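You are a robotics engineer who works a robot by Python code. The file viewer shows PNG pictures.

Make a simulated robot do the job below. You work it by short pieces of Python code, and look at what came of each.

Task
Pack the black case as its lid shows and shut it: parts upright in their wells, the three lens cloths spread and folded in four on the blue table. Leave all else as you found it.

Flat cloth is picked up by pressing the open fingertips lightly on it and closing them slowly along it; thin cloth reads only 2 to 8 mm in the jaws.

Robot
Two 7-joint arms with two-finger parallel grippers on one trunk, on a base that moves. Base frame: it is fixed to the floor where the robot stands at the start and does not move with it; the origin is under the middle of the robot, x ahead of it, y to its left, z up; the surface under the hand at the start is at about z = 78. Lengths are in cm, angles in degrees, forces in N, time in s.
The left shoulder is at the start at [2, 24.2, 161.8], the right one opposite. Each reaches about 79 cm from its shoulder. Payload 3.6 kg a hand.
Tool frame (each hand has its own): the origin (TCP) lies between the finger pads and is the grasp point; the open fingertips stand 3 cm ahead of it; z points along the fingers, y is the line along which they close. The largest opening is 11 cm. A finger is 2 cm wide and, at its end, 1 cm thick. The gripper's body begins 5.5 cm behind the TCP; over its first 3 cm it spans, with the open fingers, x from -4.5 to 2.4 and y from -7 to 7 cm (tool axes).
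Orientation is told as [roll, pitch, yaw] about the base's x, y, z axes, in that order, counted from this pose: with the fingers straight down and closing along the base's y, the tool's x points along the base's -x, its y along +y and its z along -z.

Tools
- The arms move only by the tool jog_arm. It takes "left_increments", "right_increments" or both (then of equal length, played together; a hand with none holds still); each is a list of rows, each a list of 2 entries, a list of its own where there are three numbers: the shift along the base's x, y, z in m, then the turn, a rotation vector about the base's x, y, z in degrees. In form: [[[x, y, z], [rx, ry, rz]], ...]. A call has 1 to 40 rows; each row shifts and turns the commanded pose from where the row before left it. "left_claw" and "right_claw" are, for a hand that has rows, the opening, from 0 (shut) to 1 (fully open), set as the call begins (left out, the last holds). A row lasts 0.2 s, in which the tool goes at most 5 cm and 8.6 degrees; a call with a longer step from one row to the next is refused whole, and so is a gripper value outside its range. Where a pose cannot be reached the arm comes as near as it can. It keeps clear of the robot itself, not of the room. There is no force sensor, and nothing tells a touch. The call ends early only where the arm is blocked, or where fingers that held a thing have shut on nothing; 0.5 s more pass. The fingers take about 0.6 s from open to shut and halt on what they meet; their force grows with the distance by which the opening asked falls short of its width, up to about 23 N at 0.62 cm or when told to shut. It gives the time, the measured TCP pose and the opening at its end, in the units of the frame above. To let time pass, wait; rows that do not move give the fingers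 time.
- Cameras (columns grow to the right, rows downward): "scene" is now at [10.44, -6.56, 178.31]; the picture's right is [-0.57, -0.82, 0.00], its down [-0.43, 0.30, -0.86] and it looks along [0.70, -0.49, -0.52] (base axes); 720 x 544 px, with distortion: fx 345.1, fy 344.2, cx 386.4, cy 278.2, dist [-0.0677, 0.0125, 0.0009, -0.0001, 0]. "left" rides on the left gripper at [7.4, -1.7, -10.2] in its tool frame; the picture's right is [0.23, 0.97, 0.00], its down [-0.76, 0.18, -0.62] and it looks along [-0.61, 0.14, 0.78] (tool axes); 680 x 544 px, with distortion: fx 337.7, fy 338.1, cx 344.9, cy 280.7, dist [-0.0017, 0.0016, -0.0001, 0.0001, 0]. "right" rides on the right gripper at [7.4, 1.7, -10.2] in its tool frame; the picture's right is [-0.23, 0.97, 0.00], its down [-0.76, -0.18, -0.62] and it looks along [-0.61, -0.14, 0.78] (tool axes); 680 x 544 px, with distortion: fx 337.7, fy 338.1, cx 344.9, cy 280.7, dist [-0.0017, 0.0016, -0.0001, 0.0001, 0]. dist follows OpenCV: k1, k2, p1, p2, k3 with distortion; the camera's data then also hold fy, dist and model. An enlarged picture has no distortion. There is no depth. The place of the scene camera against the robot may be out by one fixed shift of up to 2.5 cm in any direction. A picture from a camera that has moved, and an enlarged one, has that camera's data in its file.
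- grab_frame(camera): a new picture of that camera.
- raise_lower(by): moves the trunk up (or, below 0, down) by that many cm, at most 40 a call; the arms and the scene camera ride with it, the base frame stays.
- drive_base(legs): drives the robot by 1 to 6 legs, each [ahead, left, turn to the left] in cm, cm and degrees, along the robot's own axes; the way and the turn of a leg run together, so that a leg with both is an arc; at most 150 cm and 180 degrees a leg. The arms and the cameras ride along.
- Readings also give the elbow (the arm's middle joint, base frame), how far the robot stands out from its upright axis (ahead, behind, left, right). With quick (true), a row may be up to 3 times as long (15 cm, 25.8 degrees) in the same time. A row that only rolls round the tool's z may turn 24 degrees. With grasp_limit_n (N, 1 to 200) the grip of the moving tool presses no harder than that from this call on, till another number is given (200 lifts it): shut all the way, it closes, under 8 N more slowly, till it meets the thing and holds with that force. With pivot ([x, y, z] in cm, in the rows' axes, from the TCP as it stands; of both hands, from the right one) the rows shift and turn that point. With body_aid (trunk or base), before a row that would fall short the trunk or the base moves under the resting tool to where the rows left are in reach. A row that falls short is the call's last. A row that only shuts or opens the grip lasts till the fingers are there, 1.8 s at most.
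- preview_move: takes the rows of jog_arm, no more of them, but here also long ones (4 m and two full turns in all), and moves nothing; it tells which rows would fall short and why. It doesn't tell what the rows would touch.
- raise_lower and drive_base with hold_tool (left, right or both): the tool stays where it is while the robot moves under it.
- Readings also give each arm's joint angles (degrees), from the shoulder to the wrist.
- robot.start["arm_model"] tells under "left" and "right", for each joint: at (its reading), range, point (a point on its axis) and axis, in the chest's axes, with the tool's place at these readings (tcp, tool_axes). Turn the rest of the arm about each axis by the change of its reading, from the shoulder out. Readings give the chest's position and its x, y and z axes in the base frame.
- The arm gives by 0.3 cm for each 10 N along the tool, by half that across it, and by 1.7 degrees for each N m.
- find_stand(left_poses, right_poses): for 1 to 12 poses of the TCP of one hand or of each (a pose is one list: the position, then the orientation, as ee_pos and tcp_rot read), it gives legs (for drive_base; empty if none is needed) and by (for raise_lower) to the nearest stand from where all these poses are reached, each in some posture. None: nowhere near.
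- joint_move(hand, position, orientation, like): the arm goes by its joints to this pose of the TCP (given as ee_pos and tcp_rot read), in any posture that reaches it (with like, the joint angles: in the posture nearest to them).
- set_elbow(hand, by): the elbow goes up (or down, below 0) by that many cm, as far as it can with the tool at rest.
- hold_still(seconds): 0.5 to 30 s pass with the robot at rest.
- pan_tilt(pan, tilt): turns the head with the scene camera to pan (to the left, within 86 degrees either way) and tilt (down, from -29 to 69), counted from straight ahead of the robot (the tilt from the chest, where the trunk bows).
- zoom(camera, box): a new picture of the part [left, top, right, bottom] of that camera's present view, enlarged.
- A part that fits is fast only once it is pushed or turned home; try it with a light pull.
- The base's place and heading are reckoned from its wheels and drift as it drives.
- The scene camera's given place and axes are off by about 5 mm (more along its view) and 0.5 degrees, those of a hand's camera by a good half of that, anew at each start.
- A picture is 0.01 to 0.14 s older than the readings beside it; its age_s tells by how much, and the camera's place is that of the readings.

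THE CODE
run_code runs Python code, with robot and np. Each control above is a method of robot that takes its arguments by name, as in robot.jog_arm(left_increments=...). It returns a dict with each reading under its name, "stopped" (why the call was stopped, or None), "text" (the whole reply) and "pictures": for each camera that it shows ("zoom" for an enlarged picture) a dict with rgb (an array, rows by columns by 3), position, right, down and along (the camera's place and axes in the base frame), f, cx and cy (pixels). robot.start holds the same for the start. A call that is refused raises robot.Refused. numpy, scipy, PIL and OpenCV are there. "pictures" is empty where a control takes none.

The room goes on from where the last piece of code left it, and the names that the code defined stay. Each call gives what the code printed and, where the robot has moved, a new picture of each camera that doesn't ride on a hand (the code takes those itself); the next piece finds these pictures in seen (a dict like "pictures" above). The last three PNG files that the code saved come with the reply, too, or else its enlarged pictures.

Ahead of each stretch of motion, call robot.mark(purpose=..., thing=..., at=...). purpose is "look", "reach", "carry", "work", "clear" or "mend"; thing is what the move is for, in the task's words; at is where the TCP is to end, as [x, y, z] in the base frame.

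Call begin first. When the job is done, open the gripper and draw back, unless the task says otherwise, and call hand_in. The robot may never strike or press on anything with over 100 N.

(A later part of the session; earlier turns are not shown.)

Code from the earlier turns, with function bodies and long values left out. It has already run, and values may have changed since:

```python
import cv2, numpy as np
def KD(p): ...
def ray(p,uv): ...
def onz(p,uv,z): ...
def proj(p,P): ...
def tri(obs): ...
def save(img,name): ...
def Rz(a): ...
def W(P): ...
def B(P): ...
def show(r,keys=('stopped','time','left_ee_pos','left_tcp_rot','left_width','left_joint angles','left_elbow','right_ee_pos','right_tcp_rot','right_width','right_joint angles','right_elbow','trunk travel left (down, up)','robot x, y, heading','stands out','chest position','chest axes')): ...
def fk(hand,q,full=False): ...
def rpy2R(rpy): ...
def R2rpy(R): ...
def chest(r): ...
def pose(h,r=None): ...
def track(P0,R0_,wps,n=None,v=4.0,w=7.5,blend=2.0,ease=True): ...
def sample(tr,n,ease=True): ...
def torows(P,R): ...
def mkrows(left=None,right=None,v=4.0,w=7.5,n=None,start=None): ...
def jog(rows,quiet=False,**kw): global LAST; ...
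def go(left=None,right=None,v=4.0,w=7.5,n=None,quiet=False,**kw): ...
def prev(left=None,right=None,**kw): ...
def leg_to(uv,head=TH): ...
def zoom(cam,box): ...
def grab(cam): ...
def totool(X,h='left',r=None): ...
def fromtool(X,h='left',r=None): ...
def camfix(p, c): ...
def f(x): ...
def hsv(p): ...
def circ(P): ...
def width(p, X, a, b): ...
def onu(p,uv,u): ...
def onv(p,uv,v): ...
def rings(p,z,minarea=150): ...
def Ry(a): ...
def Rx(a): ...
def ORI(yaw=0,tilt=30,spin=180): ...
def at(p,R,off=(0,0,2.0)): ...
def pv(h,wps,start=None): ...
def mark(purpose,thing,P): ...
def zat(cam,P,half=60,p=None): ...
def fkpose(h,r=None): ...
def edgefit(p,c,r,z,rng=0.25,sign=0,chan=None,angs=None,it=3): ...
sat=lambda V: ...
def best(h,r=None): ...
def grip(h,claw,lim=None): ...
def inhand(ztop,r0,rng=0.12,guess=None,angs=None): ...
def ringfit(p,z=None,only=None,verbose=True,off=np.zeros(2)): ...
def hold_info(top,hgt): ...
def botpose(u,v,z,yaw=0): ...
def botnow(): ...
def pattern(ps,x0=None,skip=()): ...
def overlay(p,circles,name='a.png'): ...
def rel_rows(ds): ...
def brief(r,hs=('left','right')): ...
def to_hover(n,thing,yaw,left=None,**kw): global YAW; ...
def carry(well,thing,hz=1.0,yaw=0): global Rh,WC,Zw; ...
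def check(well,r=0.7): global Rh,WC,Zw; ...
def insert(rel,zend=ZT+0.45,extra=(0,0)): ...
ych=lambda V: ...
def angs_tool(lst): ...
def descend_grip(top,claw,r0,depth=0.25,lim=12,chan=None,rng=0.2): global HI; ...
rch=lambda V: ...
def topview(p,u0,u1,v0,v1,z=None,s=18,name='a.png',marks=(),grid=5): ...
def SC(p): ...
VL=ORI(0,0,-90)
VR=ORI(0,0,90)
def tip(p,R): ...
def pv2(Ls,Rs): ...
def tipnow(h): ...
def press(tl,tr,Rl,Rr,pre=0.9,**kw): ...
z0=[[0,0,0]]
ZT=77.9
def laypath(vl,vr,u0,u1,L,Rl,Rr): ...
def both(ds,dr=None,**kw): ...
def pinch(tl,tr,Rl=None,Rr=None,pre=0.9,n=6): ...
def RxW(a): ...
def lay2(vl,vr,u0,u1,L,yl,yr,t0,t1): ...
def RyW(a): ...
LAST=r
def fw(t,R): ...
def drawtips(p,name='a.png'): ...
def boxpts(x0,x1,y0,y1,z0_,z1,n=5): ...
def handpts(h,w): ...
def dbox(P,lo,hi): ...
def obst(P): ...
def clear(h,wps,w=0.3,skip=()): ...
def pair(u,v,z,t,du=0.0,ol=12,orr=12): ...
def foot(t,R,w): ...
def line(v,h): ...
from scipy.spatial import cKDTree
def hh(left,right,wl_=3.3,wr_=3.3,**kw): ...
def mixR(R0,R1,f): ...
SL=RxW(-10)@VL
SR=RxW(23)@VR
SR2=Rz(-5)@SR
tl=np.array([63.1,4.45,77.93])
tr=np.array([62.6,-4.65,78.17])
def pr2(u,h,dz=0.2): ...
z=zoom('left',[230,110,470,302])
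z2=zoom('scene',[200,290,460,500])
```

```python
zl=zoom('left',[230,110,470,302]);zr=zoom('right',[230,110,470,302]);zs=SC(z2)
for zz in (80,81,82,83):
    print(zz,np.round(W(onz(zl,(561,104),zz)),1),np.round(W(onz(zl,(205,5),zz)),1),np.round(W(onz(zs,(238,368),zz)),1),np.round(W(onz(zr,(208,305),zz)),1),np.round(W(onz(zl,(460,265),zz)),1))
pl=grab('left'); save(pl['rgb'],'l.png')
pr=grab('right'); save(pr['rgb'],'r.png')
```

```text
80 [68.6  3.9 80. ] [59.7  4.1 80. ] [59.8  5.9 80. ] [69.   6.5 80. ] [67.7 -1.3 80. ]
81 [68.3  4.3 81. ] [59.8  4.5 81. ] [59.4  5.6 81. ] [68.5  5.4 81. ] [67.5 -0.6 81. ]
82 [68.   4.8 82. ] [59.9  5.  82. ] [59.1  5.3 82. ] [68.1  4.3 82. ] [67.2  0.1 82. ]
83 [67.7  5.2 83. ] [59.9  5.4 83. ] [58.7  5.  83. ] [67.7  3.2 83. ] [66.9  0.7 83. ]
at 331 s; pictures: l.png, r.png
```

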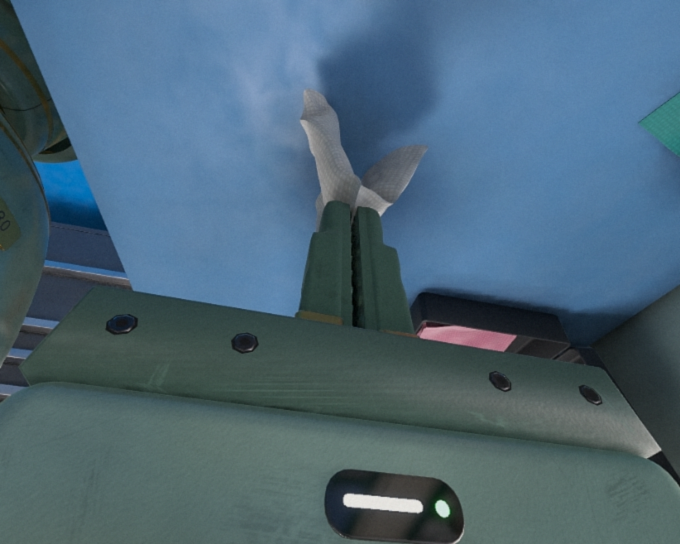

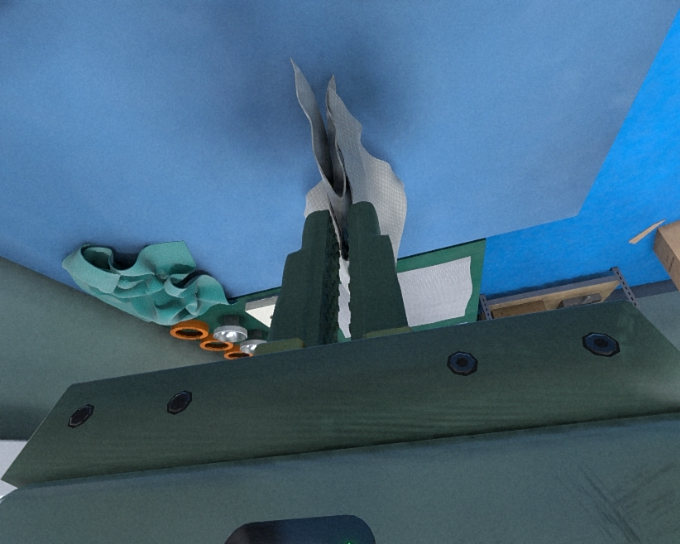

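```python
pts=[pr2(u,h) for u,h in [(58,13.1),(56.3,12),(57,10.4),(58.7,9.4),(63,10.1),(67,9.3),(71,6.2),(74.3,2.4),(76.3,1.2),(78.8,0.8)]]
t=pv2([a for a,b in pts],[b for a,b in pts])
if 'every row' in t:
    mark('work','white lens cloth',pts[-1][0][0])
    r=go(left=[a for a,b in pts],right=[b for a,b in pts],v=2.3)
z=zoom('right',[200,80,500,320]); save(z['rgb'],'r.png')
z=zoom('left',[200,80,500,320]); save(z['rgb'],'l.png')
z2=zoom('scene',[240,270,420,410]); save(z2['rgb'],'z2.png')
```

```text
every row is in reach
left W [78.69  5.   81.6 ] rpyW [  0.4  -9.5 -90.2] w 0.21 q [ 89  29 -91  78 112 -87 -16] elb [ 58.  28. 106.]
right W [78.33 -5.83 81.68] rpyW [ -0.3 -22.9  85. ] w 0.68 q [ 79  10 -75  69 100 -84  -6] elb [ 59. -36. 100.]
at 335 s; pictures: scene, r.png, l.png, z2.png
```

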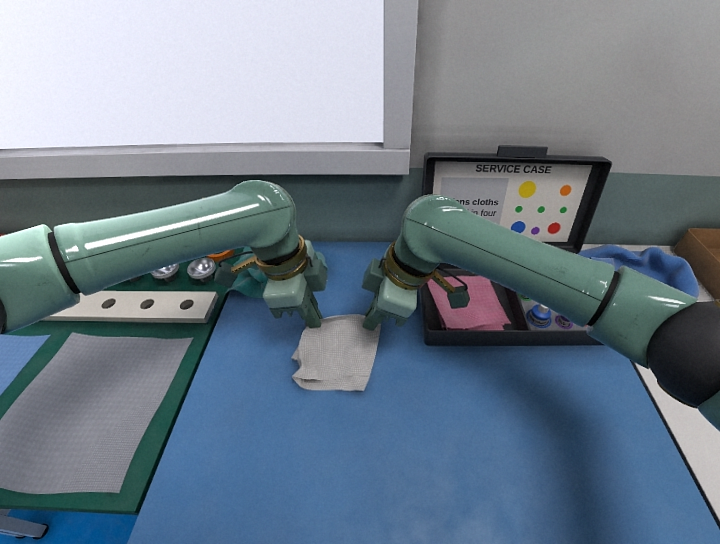

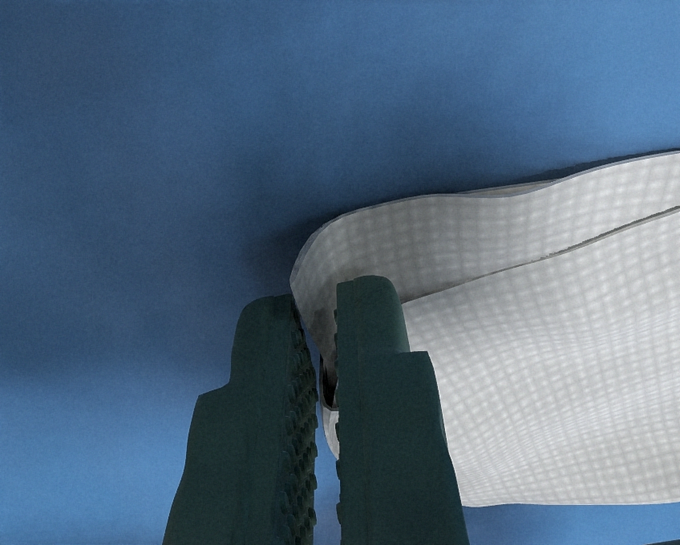

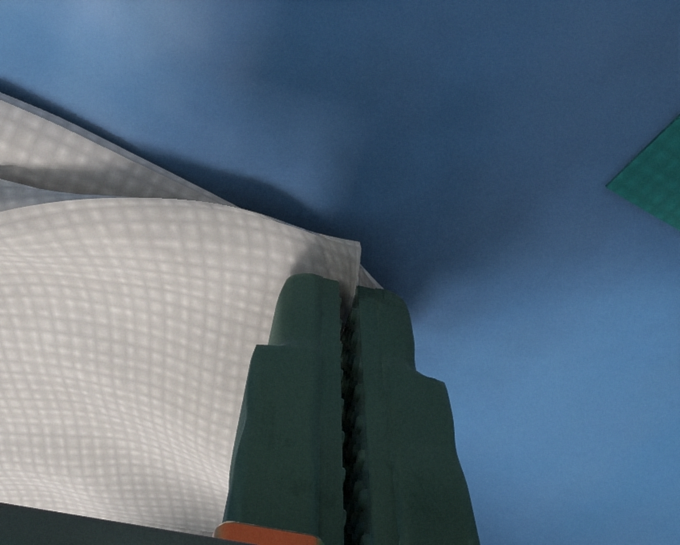

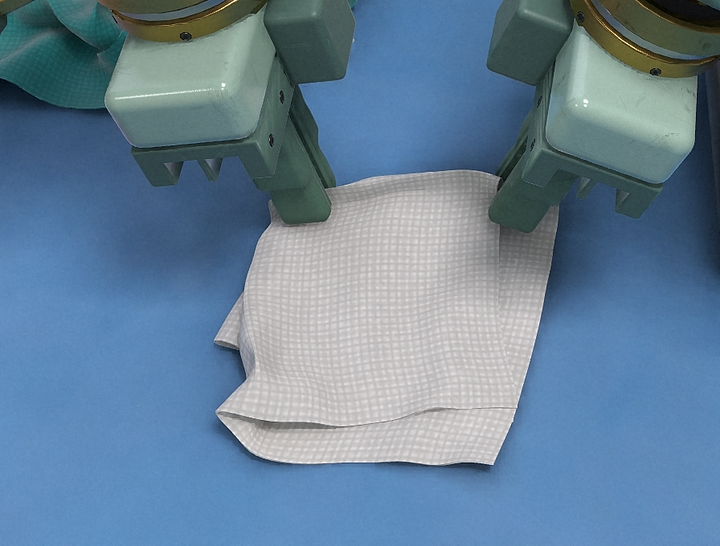

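```python
zs=SC(z2)
topview(zs,62,84,-10,12,s=36,name='a.png',grid=2,z=78.2)
pl=grab('left'); pr=grab('right')
z=zoom('left',[0,40,400,360]); save(z['rgb'],'l.png')
z=zoom('right',[300,40,680,344]); save(z['rgb'],'r.png')
```

```text
at 335 s; pictures: a.png, l.png, r.png
```

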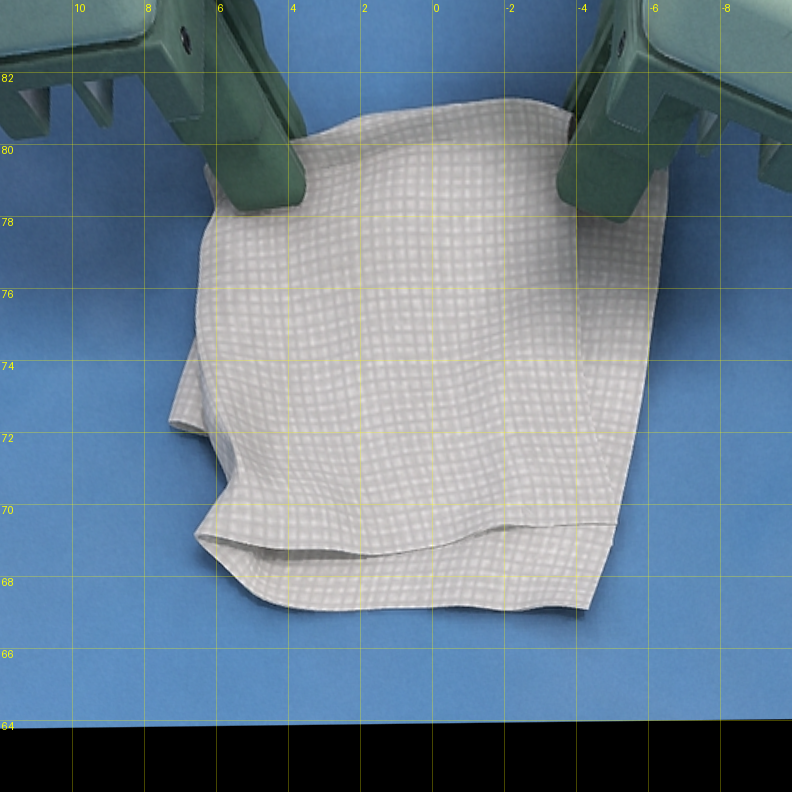

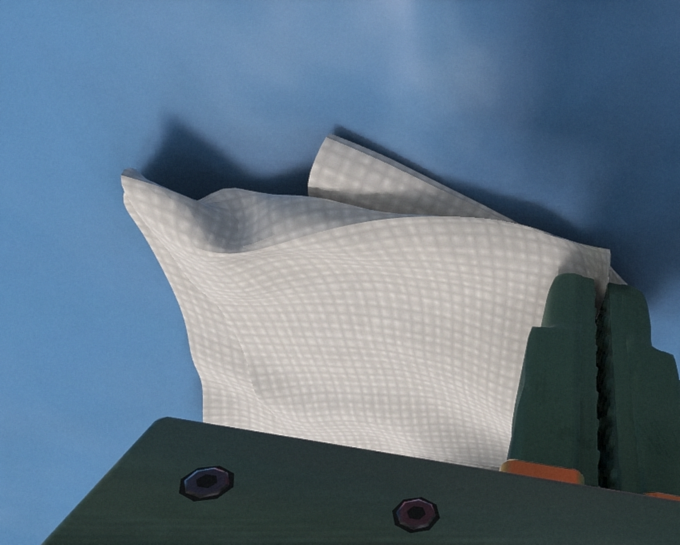

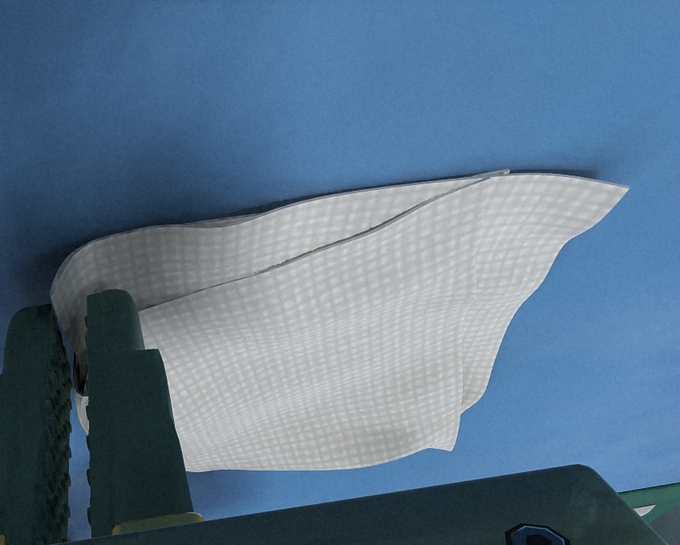

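```python
z=zoom('scene',[280,335,330,385]); save(z['rgb'],'z.png')
z=zoom('left',[150,95,270,191]); save(z['rgb'],'l.png')
z=zoom('left',[290,150,410,246]); save(z['rgb'],'l2.png')
```

```text
at 335 s; pictures: z.png, l.png, l2.png
```

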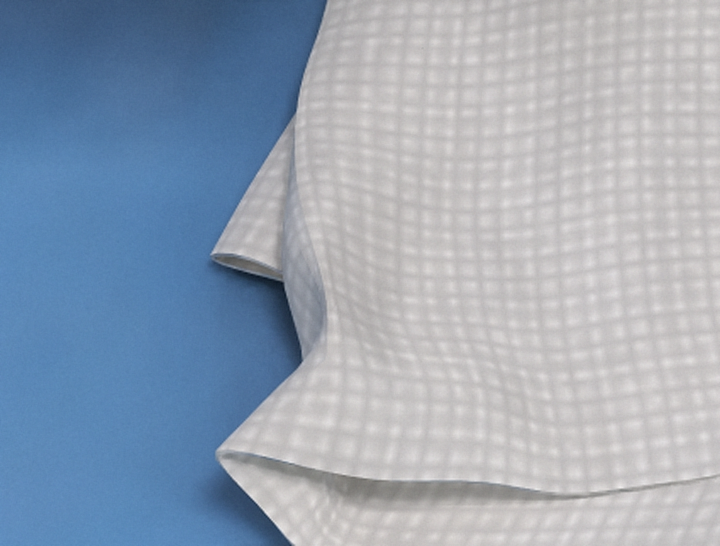

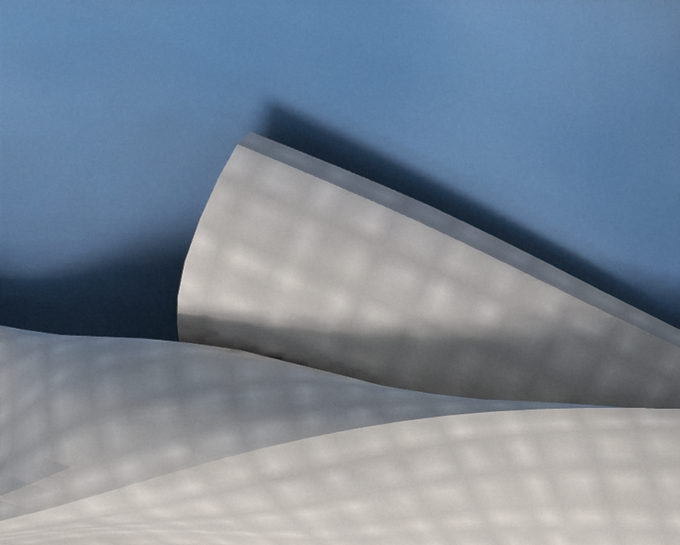

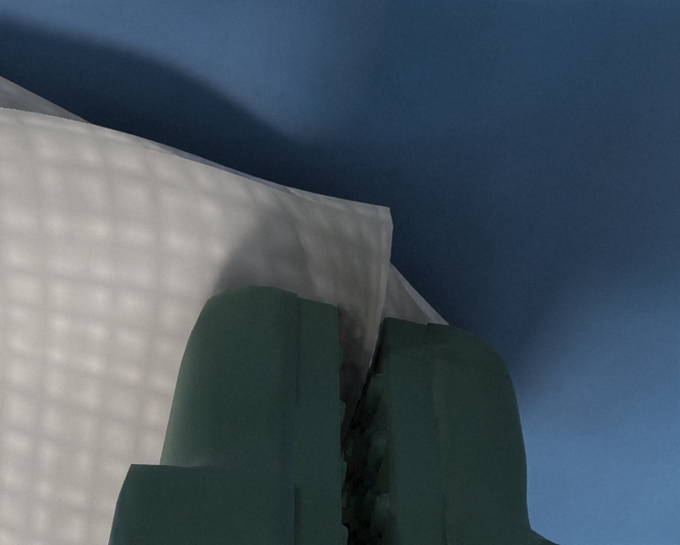

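```python
mark('work','white lens cloth',pr2(82,0.8)[0][0])
r=both([[0.2,0,0.9],[0.8,0,0.8],[1.1,0,0],[0.9,0,-0.9],[0.4,0,-0.6]],[[0.2,0,0.4],[0.6,0,0.3],[0.8,0,0],[0.6,0,-0.4],[0.3,0,-0.3]])
z2=zoom('scene',[240,270,420,410]); save(z2['rgb'],'z2.png')
topview(SC(z2),64,86,-10,12,s=36,name='a.png',grid=2,z=78.2)
z=zoom('left',[100,40,500,360]); save(z['rgb'],'l.png')
```

```text
left W [82.12  5.05 81.79] rpyW [  0.4 -10.  -90.2] w 0.21 q [ 89  24 -89  66 114 -89 -23] elb [ 59.  26. 105.]
right W [80.89 -5.87 81.73] rpyW [ -0.4 -22.9  85. ] w 0.68 q [ 80   7 -74  60 102 -84 -13] elb [ 60. -34. 101.]
at 336 s; pictures: scene, z2.png, a.png, l.png
```

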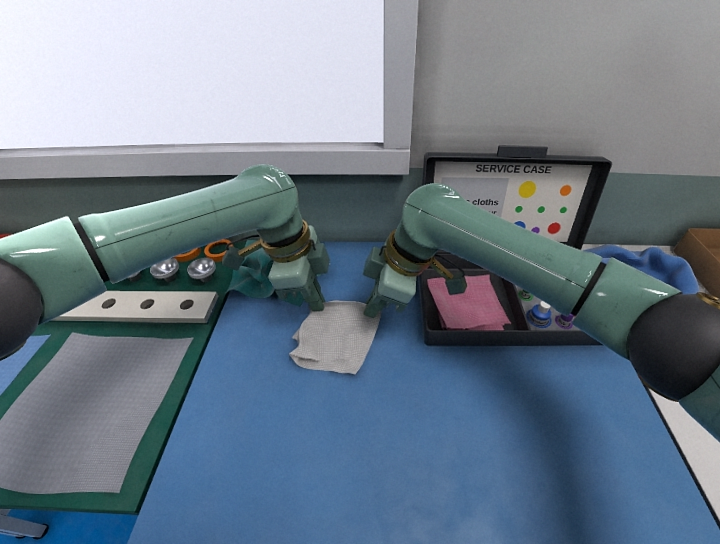

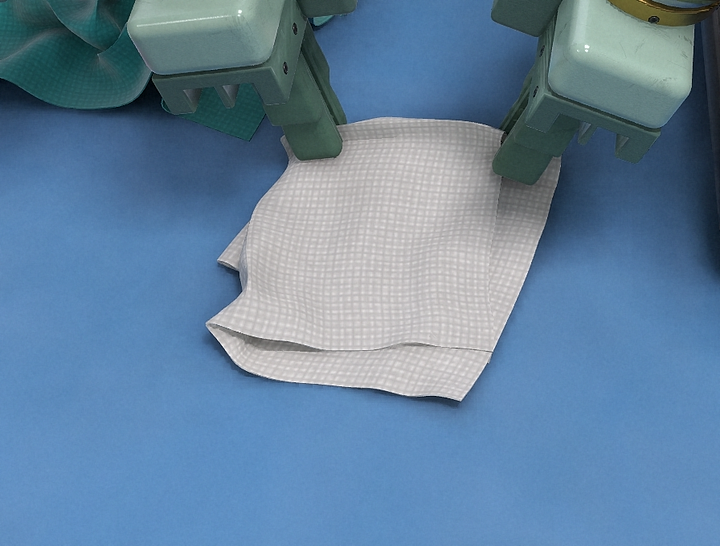

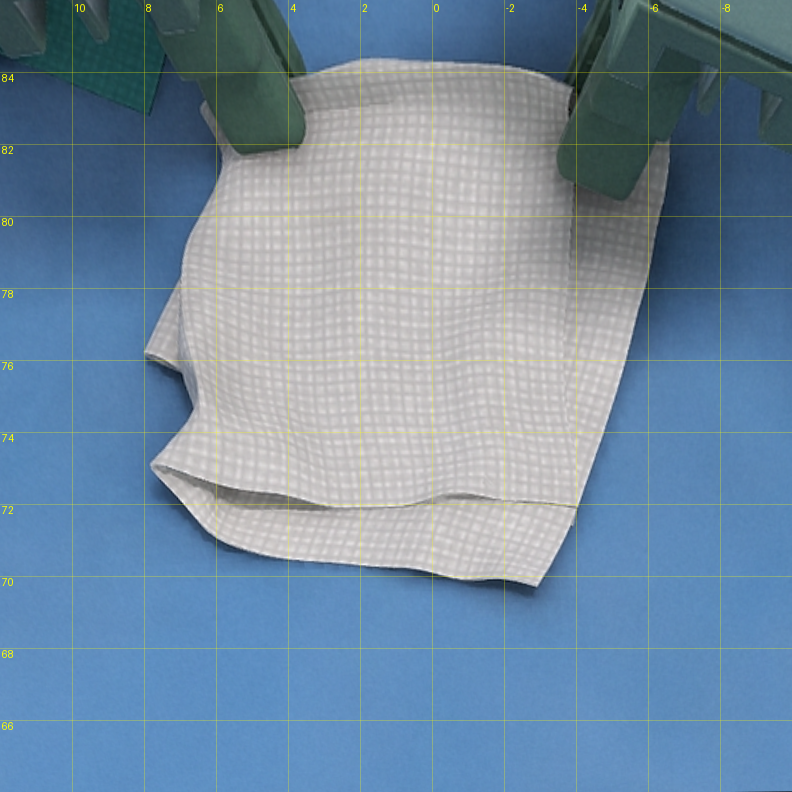

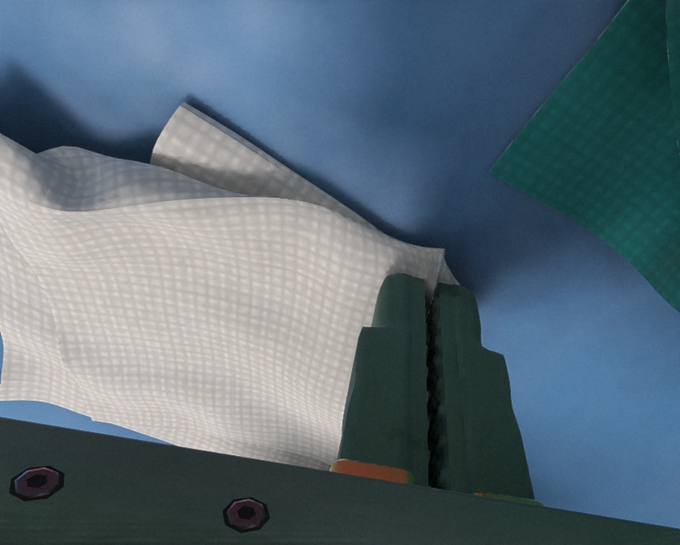

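```python
mark('clear','white lens cloth',pr2(82.5,4.5)[0][0])
r=both([[0.1,0,0],[0.3,0,0.2],[0.3,0,0.6],[0,0,1.5],[0,0,1.3]],[[0.1,0,0],[0.3,0,0.2],[0.3,0,0.6],[0,0,1.5],[0,0,1.3]],left_claw=0.3,right_claw=0.4)
LAST=robot.hold_still(seconds=1.0)
z2=zoom('scene',[240,260,420,400]); save(z2['rgb'],'z2.png')
pl=grab('left'); topview(pl,68,90,-10,12,s=36,name='l.png',grid=2,z=78.4)
pr=grab('right'); topview(pr,68,90,-10,12,s=36,name='r.png',grid=2,z=78.4)
```

```text
left W [82.84  4.96 85.32] rpyW [  0.4 -10.  -90.2] w 3.3 q [ 93  24 -88  66 118 -93 -21] elb [ 59.  25. 107.]
right W [81.59 -5.88 85.26] rpyW [ -0.3 -22.8  85. ] w 4.37 q [ 83   7 -72  60 105 -88 -10] elb [ 60. -34. 102.]
at 339 s; pictures: scene, z2.png, l.png, r.png
```

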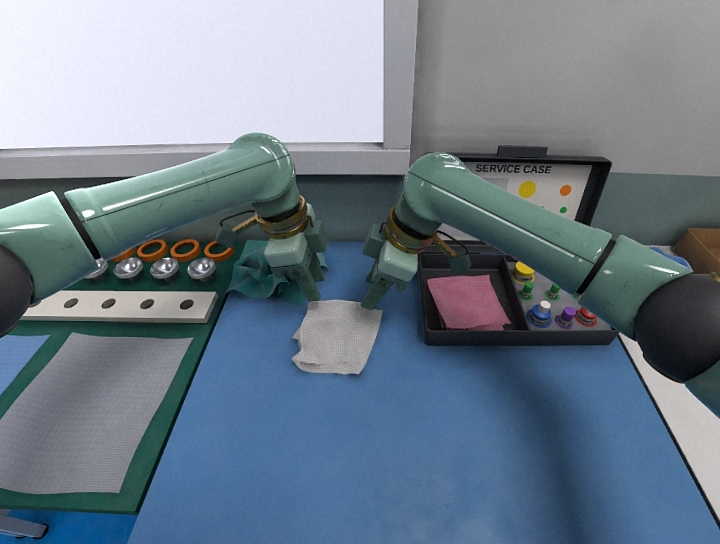

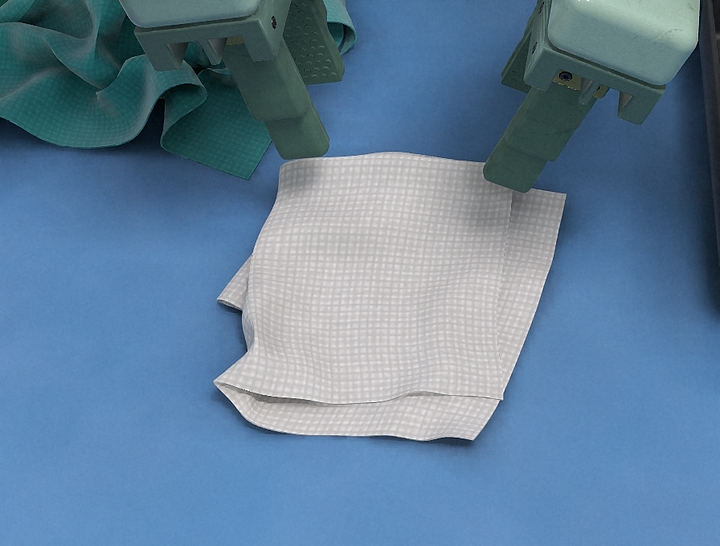

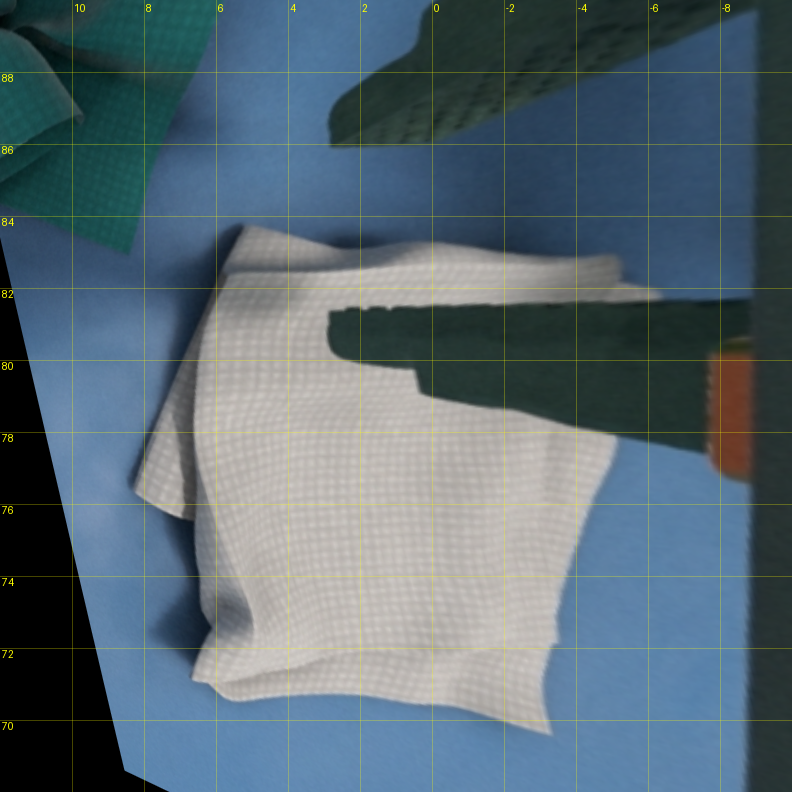

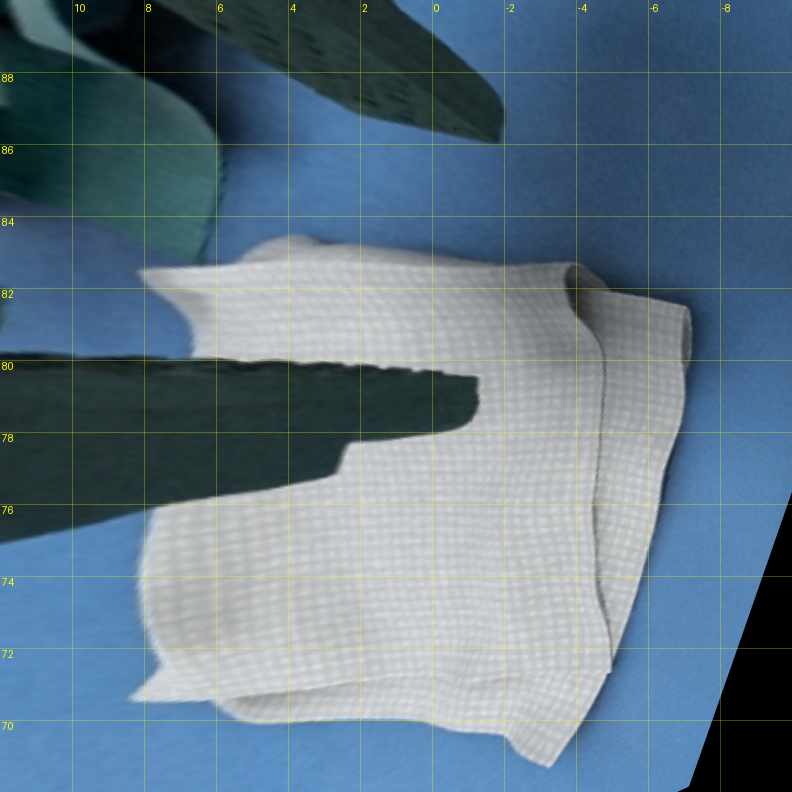

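```python
def cpose(pW,R,w,far=True,out=1.0):
    s=np.sign(W(R[:,1])[0])*(1 if far else -1)
    return at(pW,R,(out,s*(w/2+0.5),3.0))
PL=Rz(-20)@RyW(3)@RxW(-35)@VL
PR=RxW(25)@VR
print(np.round(W(PL.T),2),np.round(W(PR.T),2))
wl=[cpose((77.2,8.3,81),mixR(SL,PL,.8),3.3),cpose((76.95,7.6,78.9),PL,3.3),cpose((76.95,7.55,77.75),PL,3.3)]
wr=[at((80.8,0,82),PR,(1,0,3)),at((80.4,3.8,80.3),PR,(1,0,3)),at((80.4,3.9,79.9),PR,(1,0,3))]
hh(wl,wr,wl_=3.3,wr_=0.3)
for far in (True,False):
    P,R=wl[-1]; s=np.sign(W(R[:,1])[0])*(1 if far else -1)
    print(np.round(W(P+R@np.array([1,s*2.15,3])),2))
t=pv2(wl,wr+[at((80.4,3.9,77.95),PR,(1,0,3)),at((84.4,3.7,77.95),PR,(1,0,3))])
print(np.round(W(wl[-1][0]+PL@np.array([7.4,-1.7,-10.2])),1))
```

```text
[[ 0.25  0.78 -0.57]
 [ 0.94 -0.34 -0.05]
 [-0.24 -0.52 -0.82]] [[-0.   -0.91 -0.42]
 [-1.    0.    0.  ]
 [-0.    0.42 -0.91]]
[5.1 4.6 3.8 3.  1.9 1.6]
[76.95  7.55 77.75]
[72.91  9.02 77.98]
Traceback (most recent call last):
  File "code149", line 13, in <module>
    t=pv2(wl,wr+[at((80.4,3.9,77.95),PR,(1,0,3)),at((84.4,3.7,77.95),PR,(1,0,3))])
  File "code56", line 12, in pv2
    t=robot.preview_move(**out)['text'];print(t);return t
      ~~~~~~~~~~~~~~~~~~^^^^^^^
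Refused: give rows for one hand, or as many for the one as for the other
at 339 s; pictures: none, as the robot has not moved
```

```python
PL=Rz(-12)@RyW(3)@RxW(-37)@VL
PR=RxW(33)@VR
wl=[cpose((77.2,8.3,81),mixR(SL,PL,.8),3.3),cpose((76.95,7.6,78.9),PL,3.3),cpose((76.95,7.55,77.75),PL,3.3)]
wr=[at((80.8,0,82),PR,(1,0,3)),at((80.4,3.6,80.3),PR,(1,0,3)),at((80.4,3.8,79.6),PR,(1,0,3))]
ex=[at((80.4,3.8,77.95),PR,(1,0,3)),at((84.4,3.6,77.95),PR,(1,0,3))]
hh(wl+[wl[-1]]*2,wr+ex,wl_=3.3,wr_=0.3,v=2)
t=pv2(wl+[wl[-1]]*2,wr+ex)
P,R=wl[-1]
for n_,g in handpts('left',3.3).items():
    q=W(g@R.T+P);print(n_,np.round(q.min(0),1),np.round(q.max(0),1))
clear('right',[pose('right')]+wr+ex,w=0.3)
```

```text
[4.9 4.9 3.7 2.4 1.3 1.6 2.6 3.7 3.5 3.6]
right hand would fall short: row 5 (row 5: the arm is stretched; short by 1.3 cm and 0.0 degrees; the last pose is in reach with the trunk moved by -10.0 cm; with body_aid the robot looks for a place from which the rows are in reach)
finger [71.7  5.9 77.7] [79.4 13.6 86. ]
body [68.7  7.1 83.4] [84.3 19.  93.1]
cam [73.7 17.9 81.6] [79.1 25.4 88.7]
wrist [71.6 10.6 86.8] [ 84.8  27.8 103.3]
right {('finger', 'table'): 0.1}
at 339 s; pictures: scene
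```

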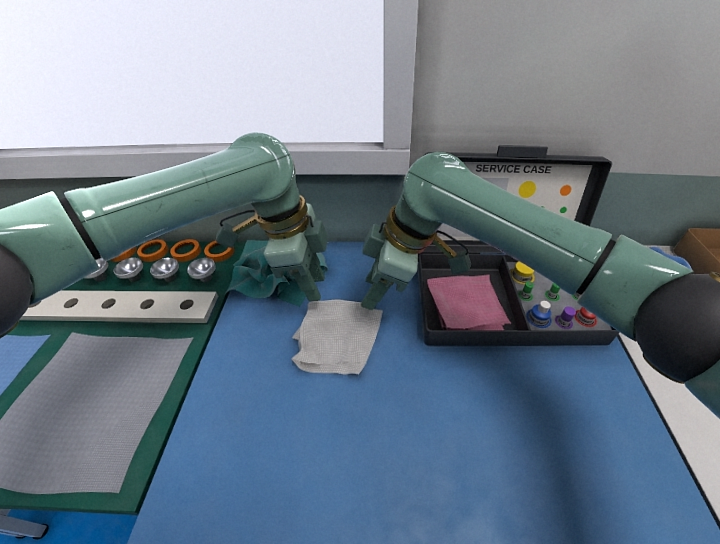

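```python
PL=Rz(-8)@RyW(3)@RxW(-31)@VL
PR=fw(9,RxW(36)@VR)
def gap(a,b,wa,wb):
    A={n:g@a[1].T+a[0] for n,g in handpts('left',wa).items()};Bq={n:g@b[1].T+b[0] for n,g in handpts('right',wb).items()}
    return {(n,m):round(float(cKDTree(A[n]).query(Bq[m])[0].min()),1) for n in A for m in Bq if cKDTree(A[n]).query(Bq[m])[0].min()<4}
wl=[cpose((77.2,8.3,81),mixR(SL,PL,.8),3.3),cpose((76.95,7.6,78.9),PL,3.3),cpose((76.95,7.55,77.75),PL,3.3)]
def rc(p): return cpose(p,PR,0.0,far=False)
wr=[rc((80.5,0,82)),rc((80.1,3.3,80.3)),rc((80.1,3.6,79.6))]
ex=[rc((80.1,3.6,77.97)),rc((84.1,3.4,77.97))]
print(gap(wl[-1],wr[-1],3.3,0.2),gap(wl[-1],ex[0],3.3,0.2),gap(wl[-1],ex[1],3.3,0.2))
hh(wl,wr,wl_=3.3,wr_=1.0,v=2.5)
t=pv2(wl+[wl[-1]]*2,wr+ex)
P,R=wl[-1]
q=W(handpts('left',3.3)['cam']@R.T+P);print(np.round(q.min(0),1),np.round(q.max(0),1))
clear('right',[pose('right')]+wr+ex,w=0.3)
```

```text
{('finger', 'finger'): 1.9} {('finger', 'finger'): 2.1, ('body', 'body'): 3.6} {('body', 'body'): 3.7}
[5.2 5.8 4.8 3.9 3.  1.8 1.6]
every row is in reach
[72.9 17.2 83.1] [77.9 24.3 90. ]
right {('finger', 'table'): 0.0}
at 339 s; pictures: scene
```

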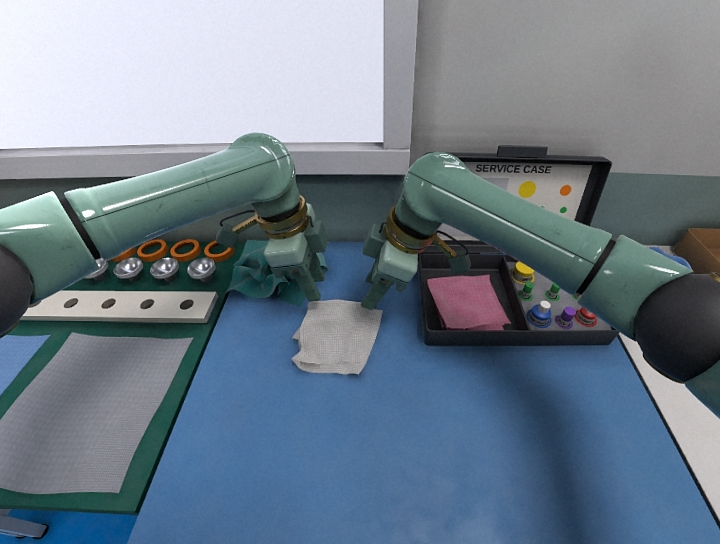

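```python
wr[-1]=rc((80.1,3.6,79.9))
mark('mend','white lens cloth',wl[-1][0])
r=go(left=wl,right=wr,v=2.0,right_claw=0,grasp_limit_n=14)
z=zoom('left',[200,80,500,320]); save(z['rgb'],'l.png')
z2=zoom('scene',[240,260,420,400]); save(z2['rgb'],'z2.png')
print(np.round(W(fromtool([[1,2.15,3],[1,-2.15,3]],'left')),2))
```

```text
left W [75.08  8.6  81.04] rpyW [ -3.8 -30.9 -96.1] w 3.3 q [ 79  41 -80  81 127 -83 -41] elb [ 54.  34. 102.]
right W [80.13  2.66 83.01] rpyW [-10.8 -35.7  96.4] w 0.0 q [ 75   0 -69  60  92 -70 -25] elb [ 59. -30.  99.]
[[76.93  7.64 77.84]
 [72.68  8.25 78.08]]
at 341 s; pictures: scene, l.png, z2.png
```

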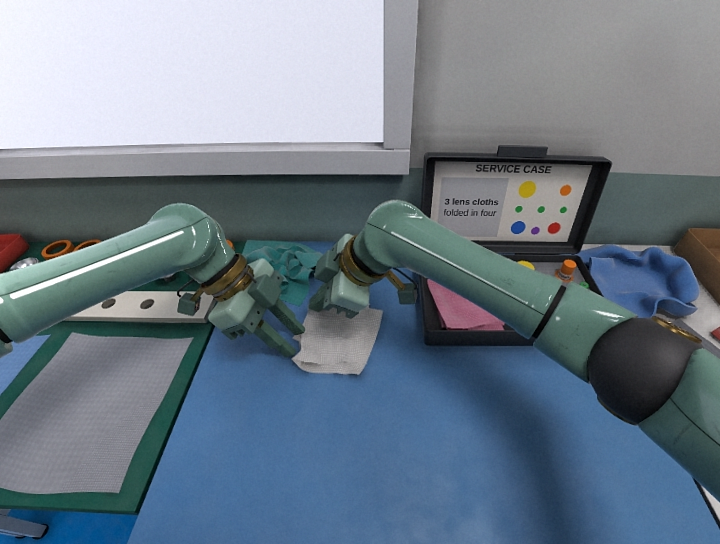

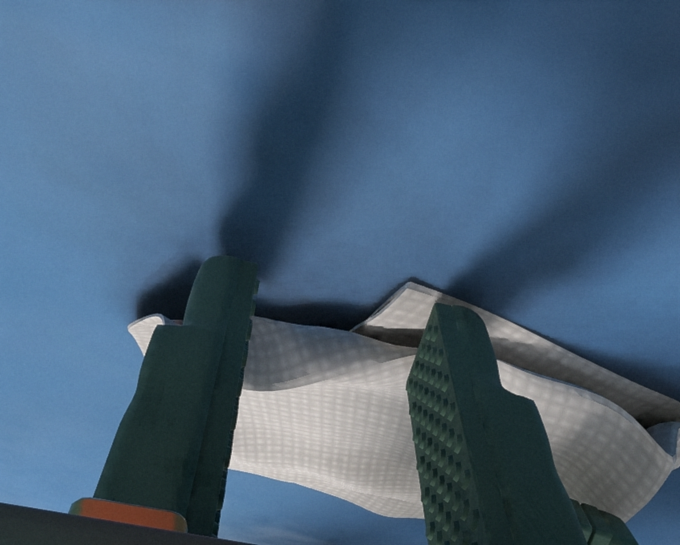

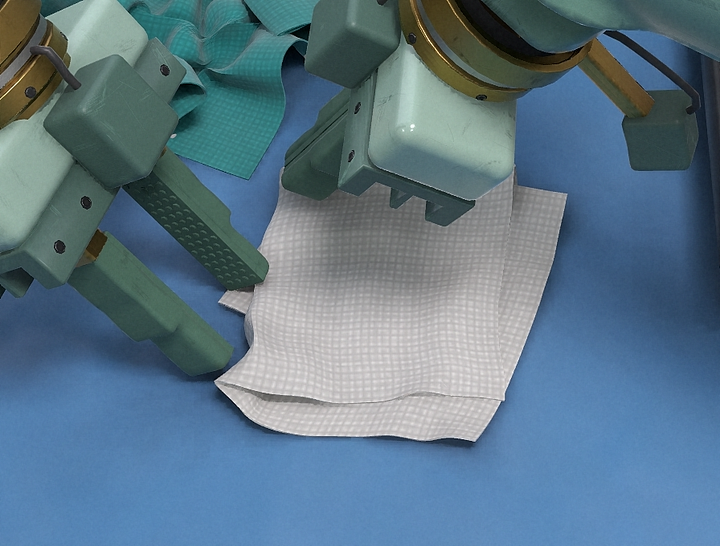

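```python
mark('mend','white lens cloth',rc((84.1,3.4,78.05))[0])
P0=pose('right')[0]; P1=rc((80.1,3.6,78.0))[0]; d=W(P1-P0)
r=jog({'right_increments':rel_rows([d*0.6,d*0.4,[0.3,0,0],[0.7,0,0],[0.9,-0.05,0],[0.9,-0.05,0],[0.8,-0.05,0],[0.4,-0.05,0]])})
z=zoom('left',[200,80,560,368]); save(z['rgb'],'l.png')
z2=zoom('scene',[240,260,420,400]); save(z2['rgb'],'z2.png')
print(np.round(W(fromtool([[1,1,3],[1,-1,3]],'right')),2))
```

```text
right W [84.05  2.44 81.06] rpyW [-10.7 -35.7  96.4] w 0.0 q [ 77  -8 -64  36  96 -68 -42] elb [ 58. -26. 100.]
[[83.51  3.41 77.93]
 [85.49  3.41 78.23]]
at 343 s; pictures: scene, l.png, z2.png
```

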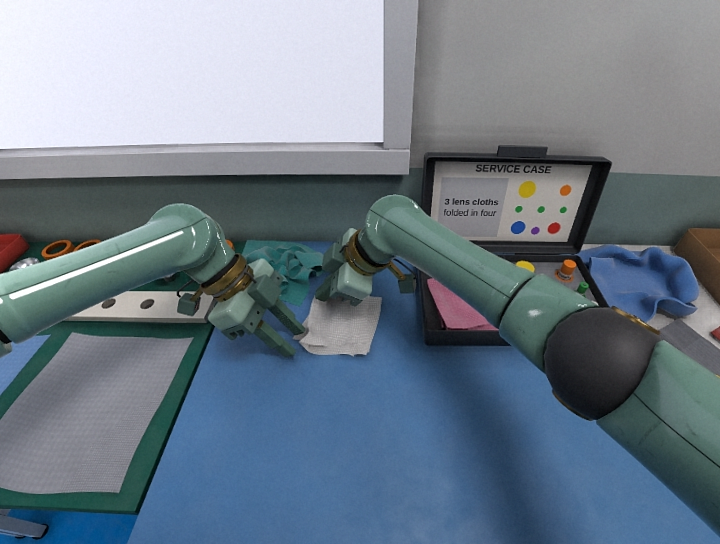

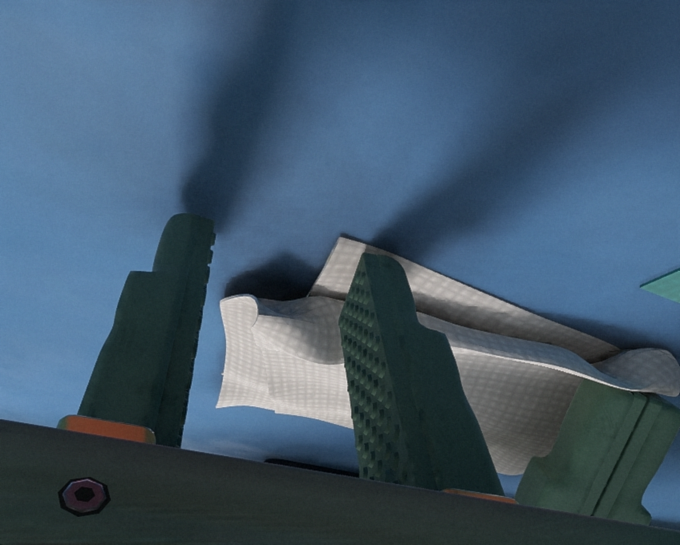

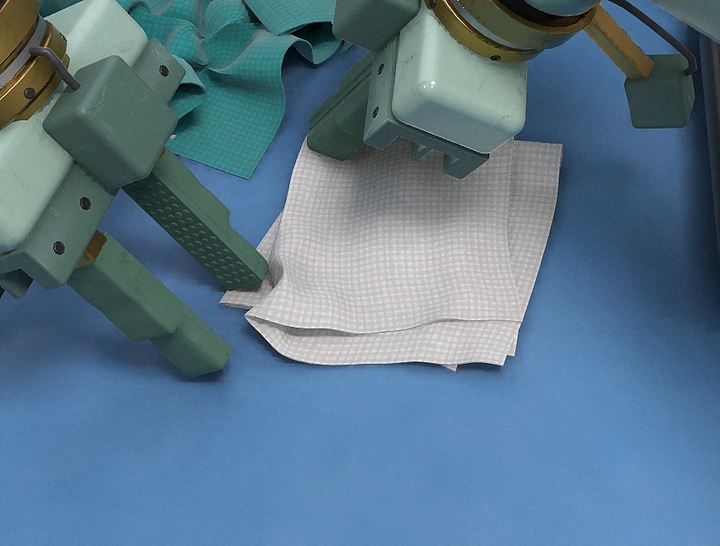

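```python
mark('clear','white lens cloth',tip((84.5,4.2,82),SL)[0])
r=both([[0,0.2,0.8],[0,0.3,1.6]],[[0,0,0.8],[0,-0.5,1.6]],quiet=True)
TL=RxW(-12)@VL; TR=RxW(22)@VR
wl=[tip((79,7,82.5),mixR(PL,TL,.5)),tip((84.6,4.0,82.2),TL)]
wr=[tip((84,-2.5,82.5),mixR(PR,TR,.5)),tip((83.4,-4.8,82.2),TR)]
hh(wl,wr,wr_=4.6,v=2.5)
t=prev(left=wl,right=wr,v=2.5)
if 'every row' in t:
    mark('reach','white lens cloth',wl[-1][0])
    r=go(left=wl,right=wr,v=2.5,left_claw=0.36,right_claw=0.42)
    z2=zoom('scene',[250,250,420,380]); save(z2['rgb'],'z2.png')
    pl=grab('left'); topview(pl,70,92,-10,12,s=36,name='l.png',grid=2,z=78.4)
    pr=grab('right'); topview(pr,70,92,-10,12,s=36,name='r.png',grid=2,z=78.4)
```

```text
[3.9 4.4 5.6 6.  5.5 5.2]
every row is in reach
left W [84.68  4.59 85.09] rpyW [  0.2 -11.9 -90.1] w 4.0 q [ 92  20 -86  58 119 -93 -26] elb [ 60.  24. 107.]
right W [83.43 -6.03 84.99] rpyW [  0.  -22.3  90.4] w 4.63 q [ 84   2 -69  48 107 -92 -22] elb [ 60. -31. 103.]
at 345 s; pictures: scene, z2.png, l.png, r.png
```

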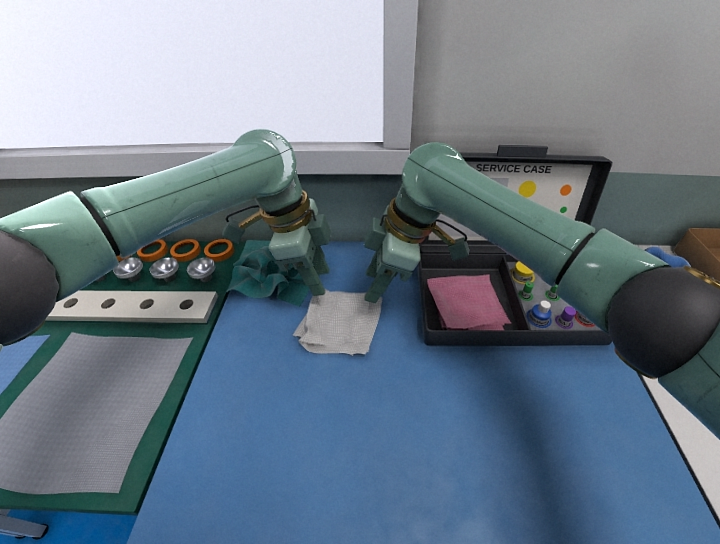

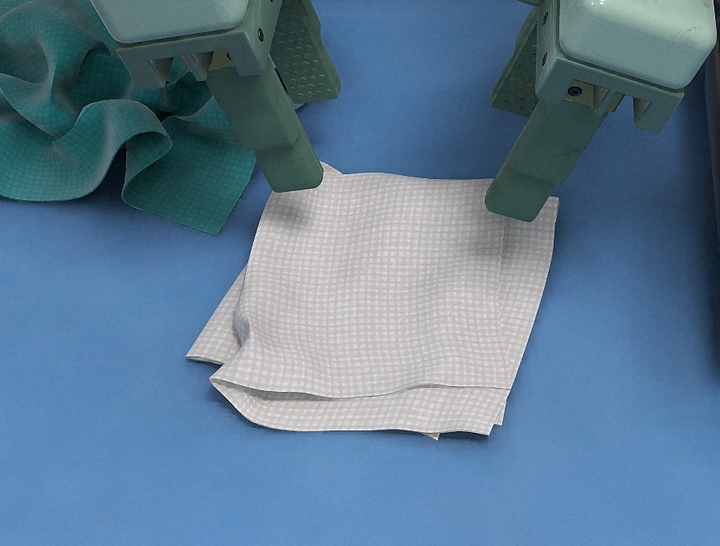

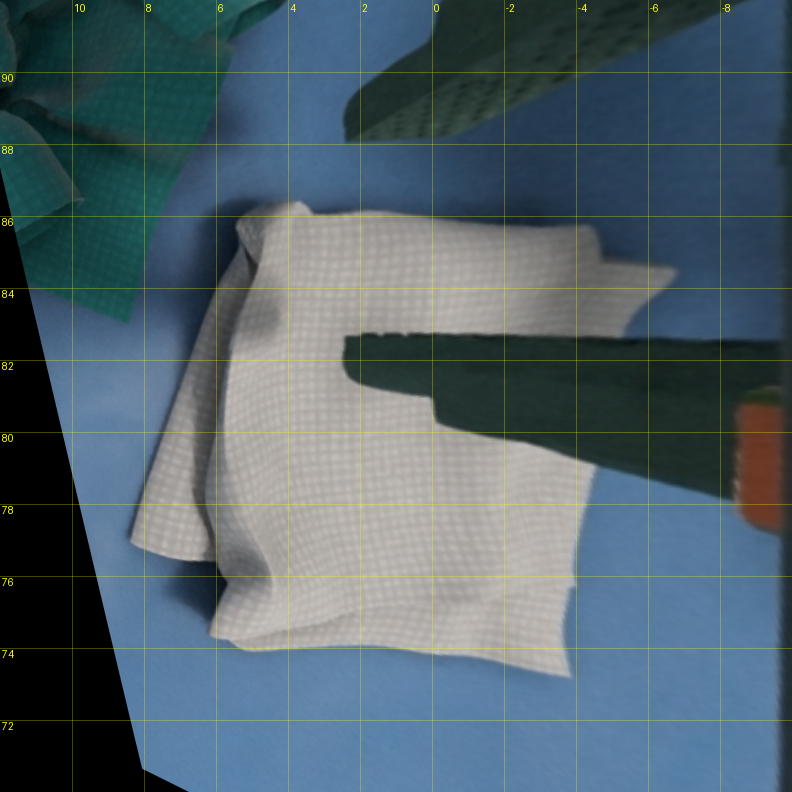

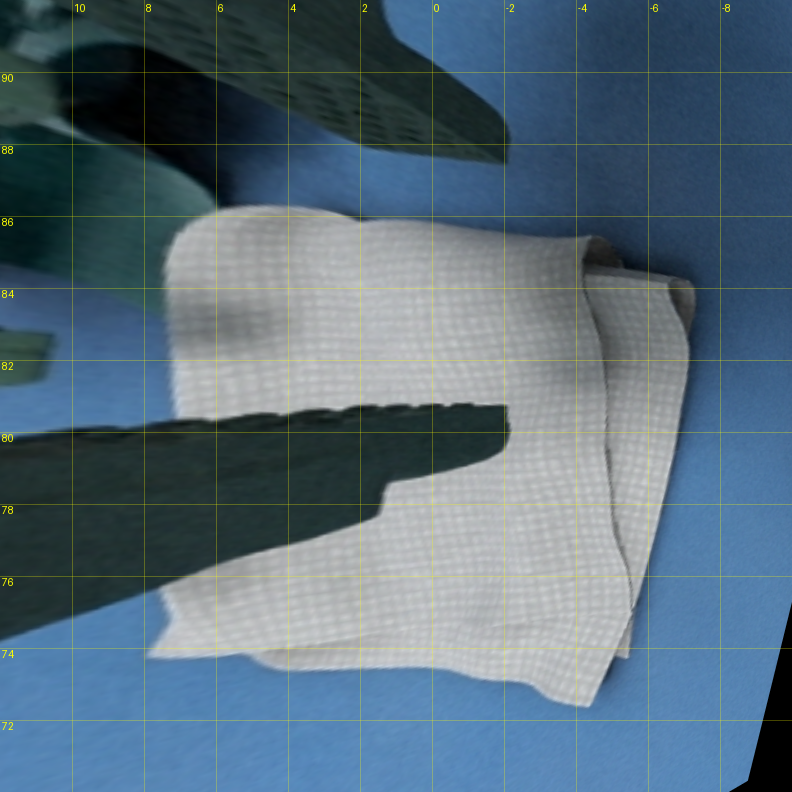

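```python
tl=np.array([85.05,3.95,77.97]);tr=np.array([83.6,-4.67,78.17])
mark('reach','white lens cloth',tip(tl,TL)[0])
press(tl,tr,TL,TR,pre=1.5,quiet=True)
print(LAST['stopped'])
z=zoom('right',[200,90,500,330]); save(z['rgb'],'r.png')
z=zoom('left',[200,90,500,330]); save(z['rgb'],'l.png')
```

```text
left tip [85.01  4.01 78.26]
right tip [83.54 -4.54 78.36]
None
at 347 s; pictures: scene, r.png, l.png
```

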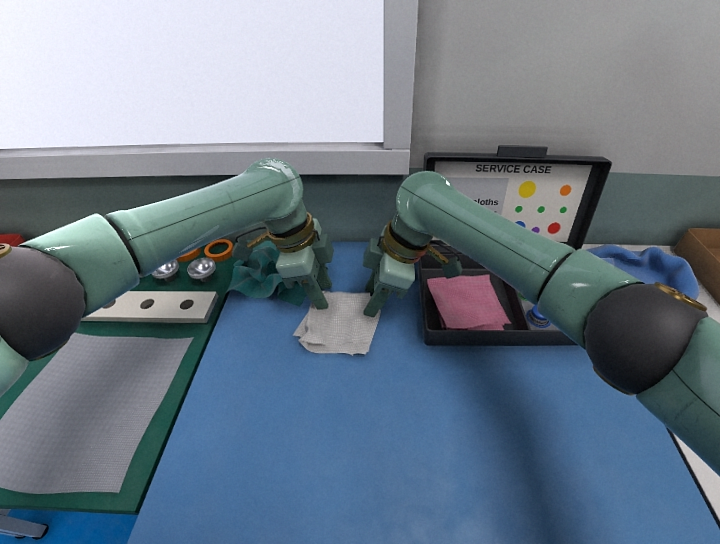

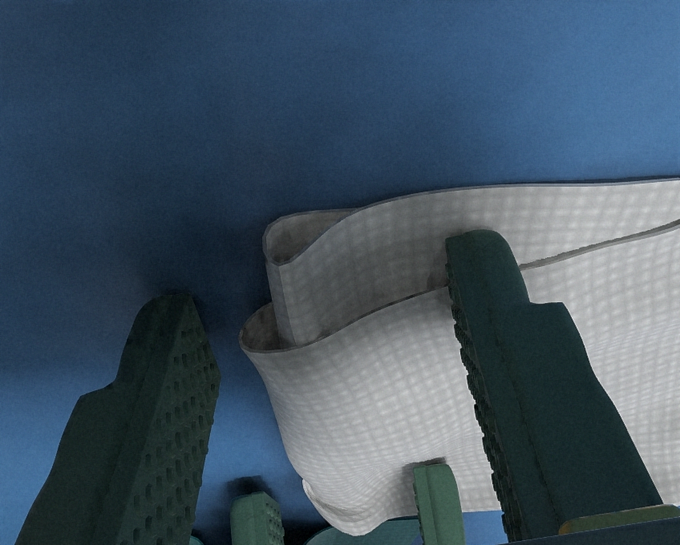

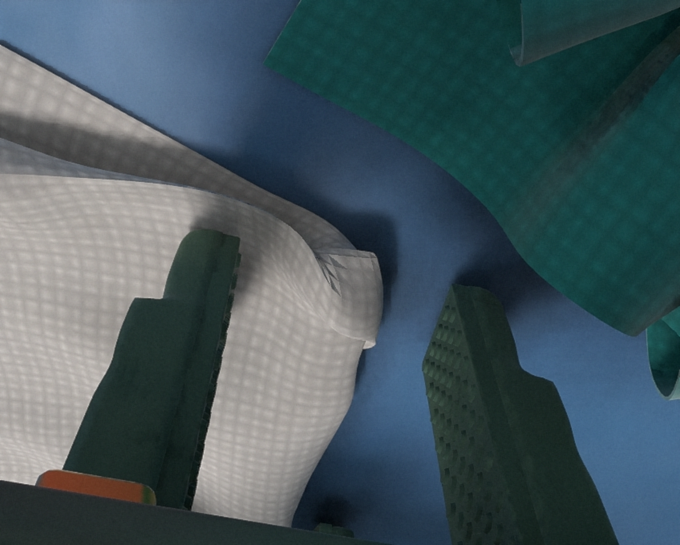

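```python
r=both(z0*10,left_claw=0,right_claw=0,grasp_limit_n=7.8)
z=zoom('right',[230,110,470,302]); save(z['rgb'],'r.png')
z=zoom('left',[230,110,470,302]); save(z['rgb'],'l.png')
z2=zoom('scene',[250,250,420,380]); save(z2['rgb'],'z2.png')
```

```text
left W [85.01  4.52 81.19] rpyW [ -0.1 -12.1 -90. ] w 1.35 q [ 89  18 -87  52 117 -89 -32] elb [ 60.  22. 105.]
right W [83.57 -5.72 81.1 ] rpyW [ -0.2 -22.   89.9] w 0.94 q [ 81  -2 -69  41 103 -87 -28] elb [ 60. -29. 101.]
at 351 s; pictures: scene, r.png, l.png, z2.png
```

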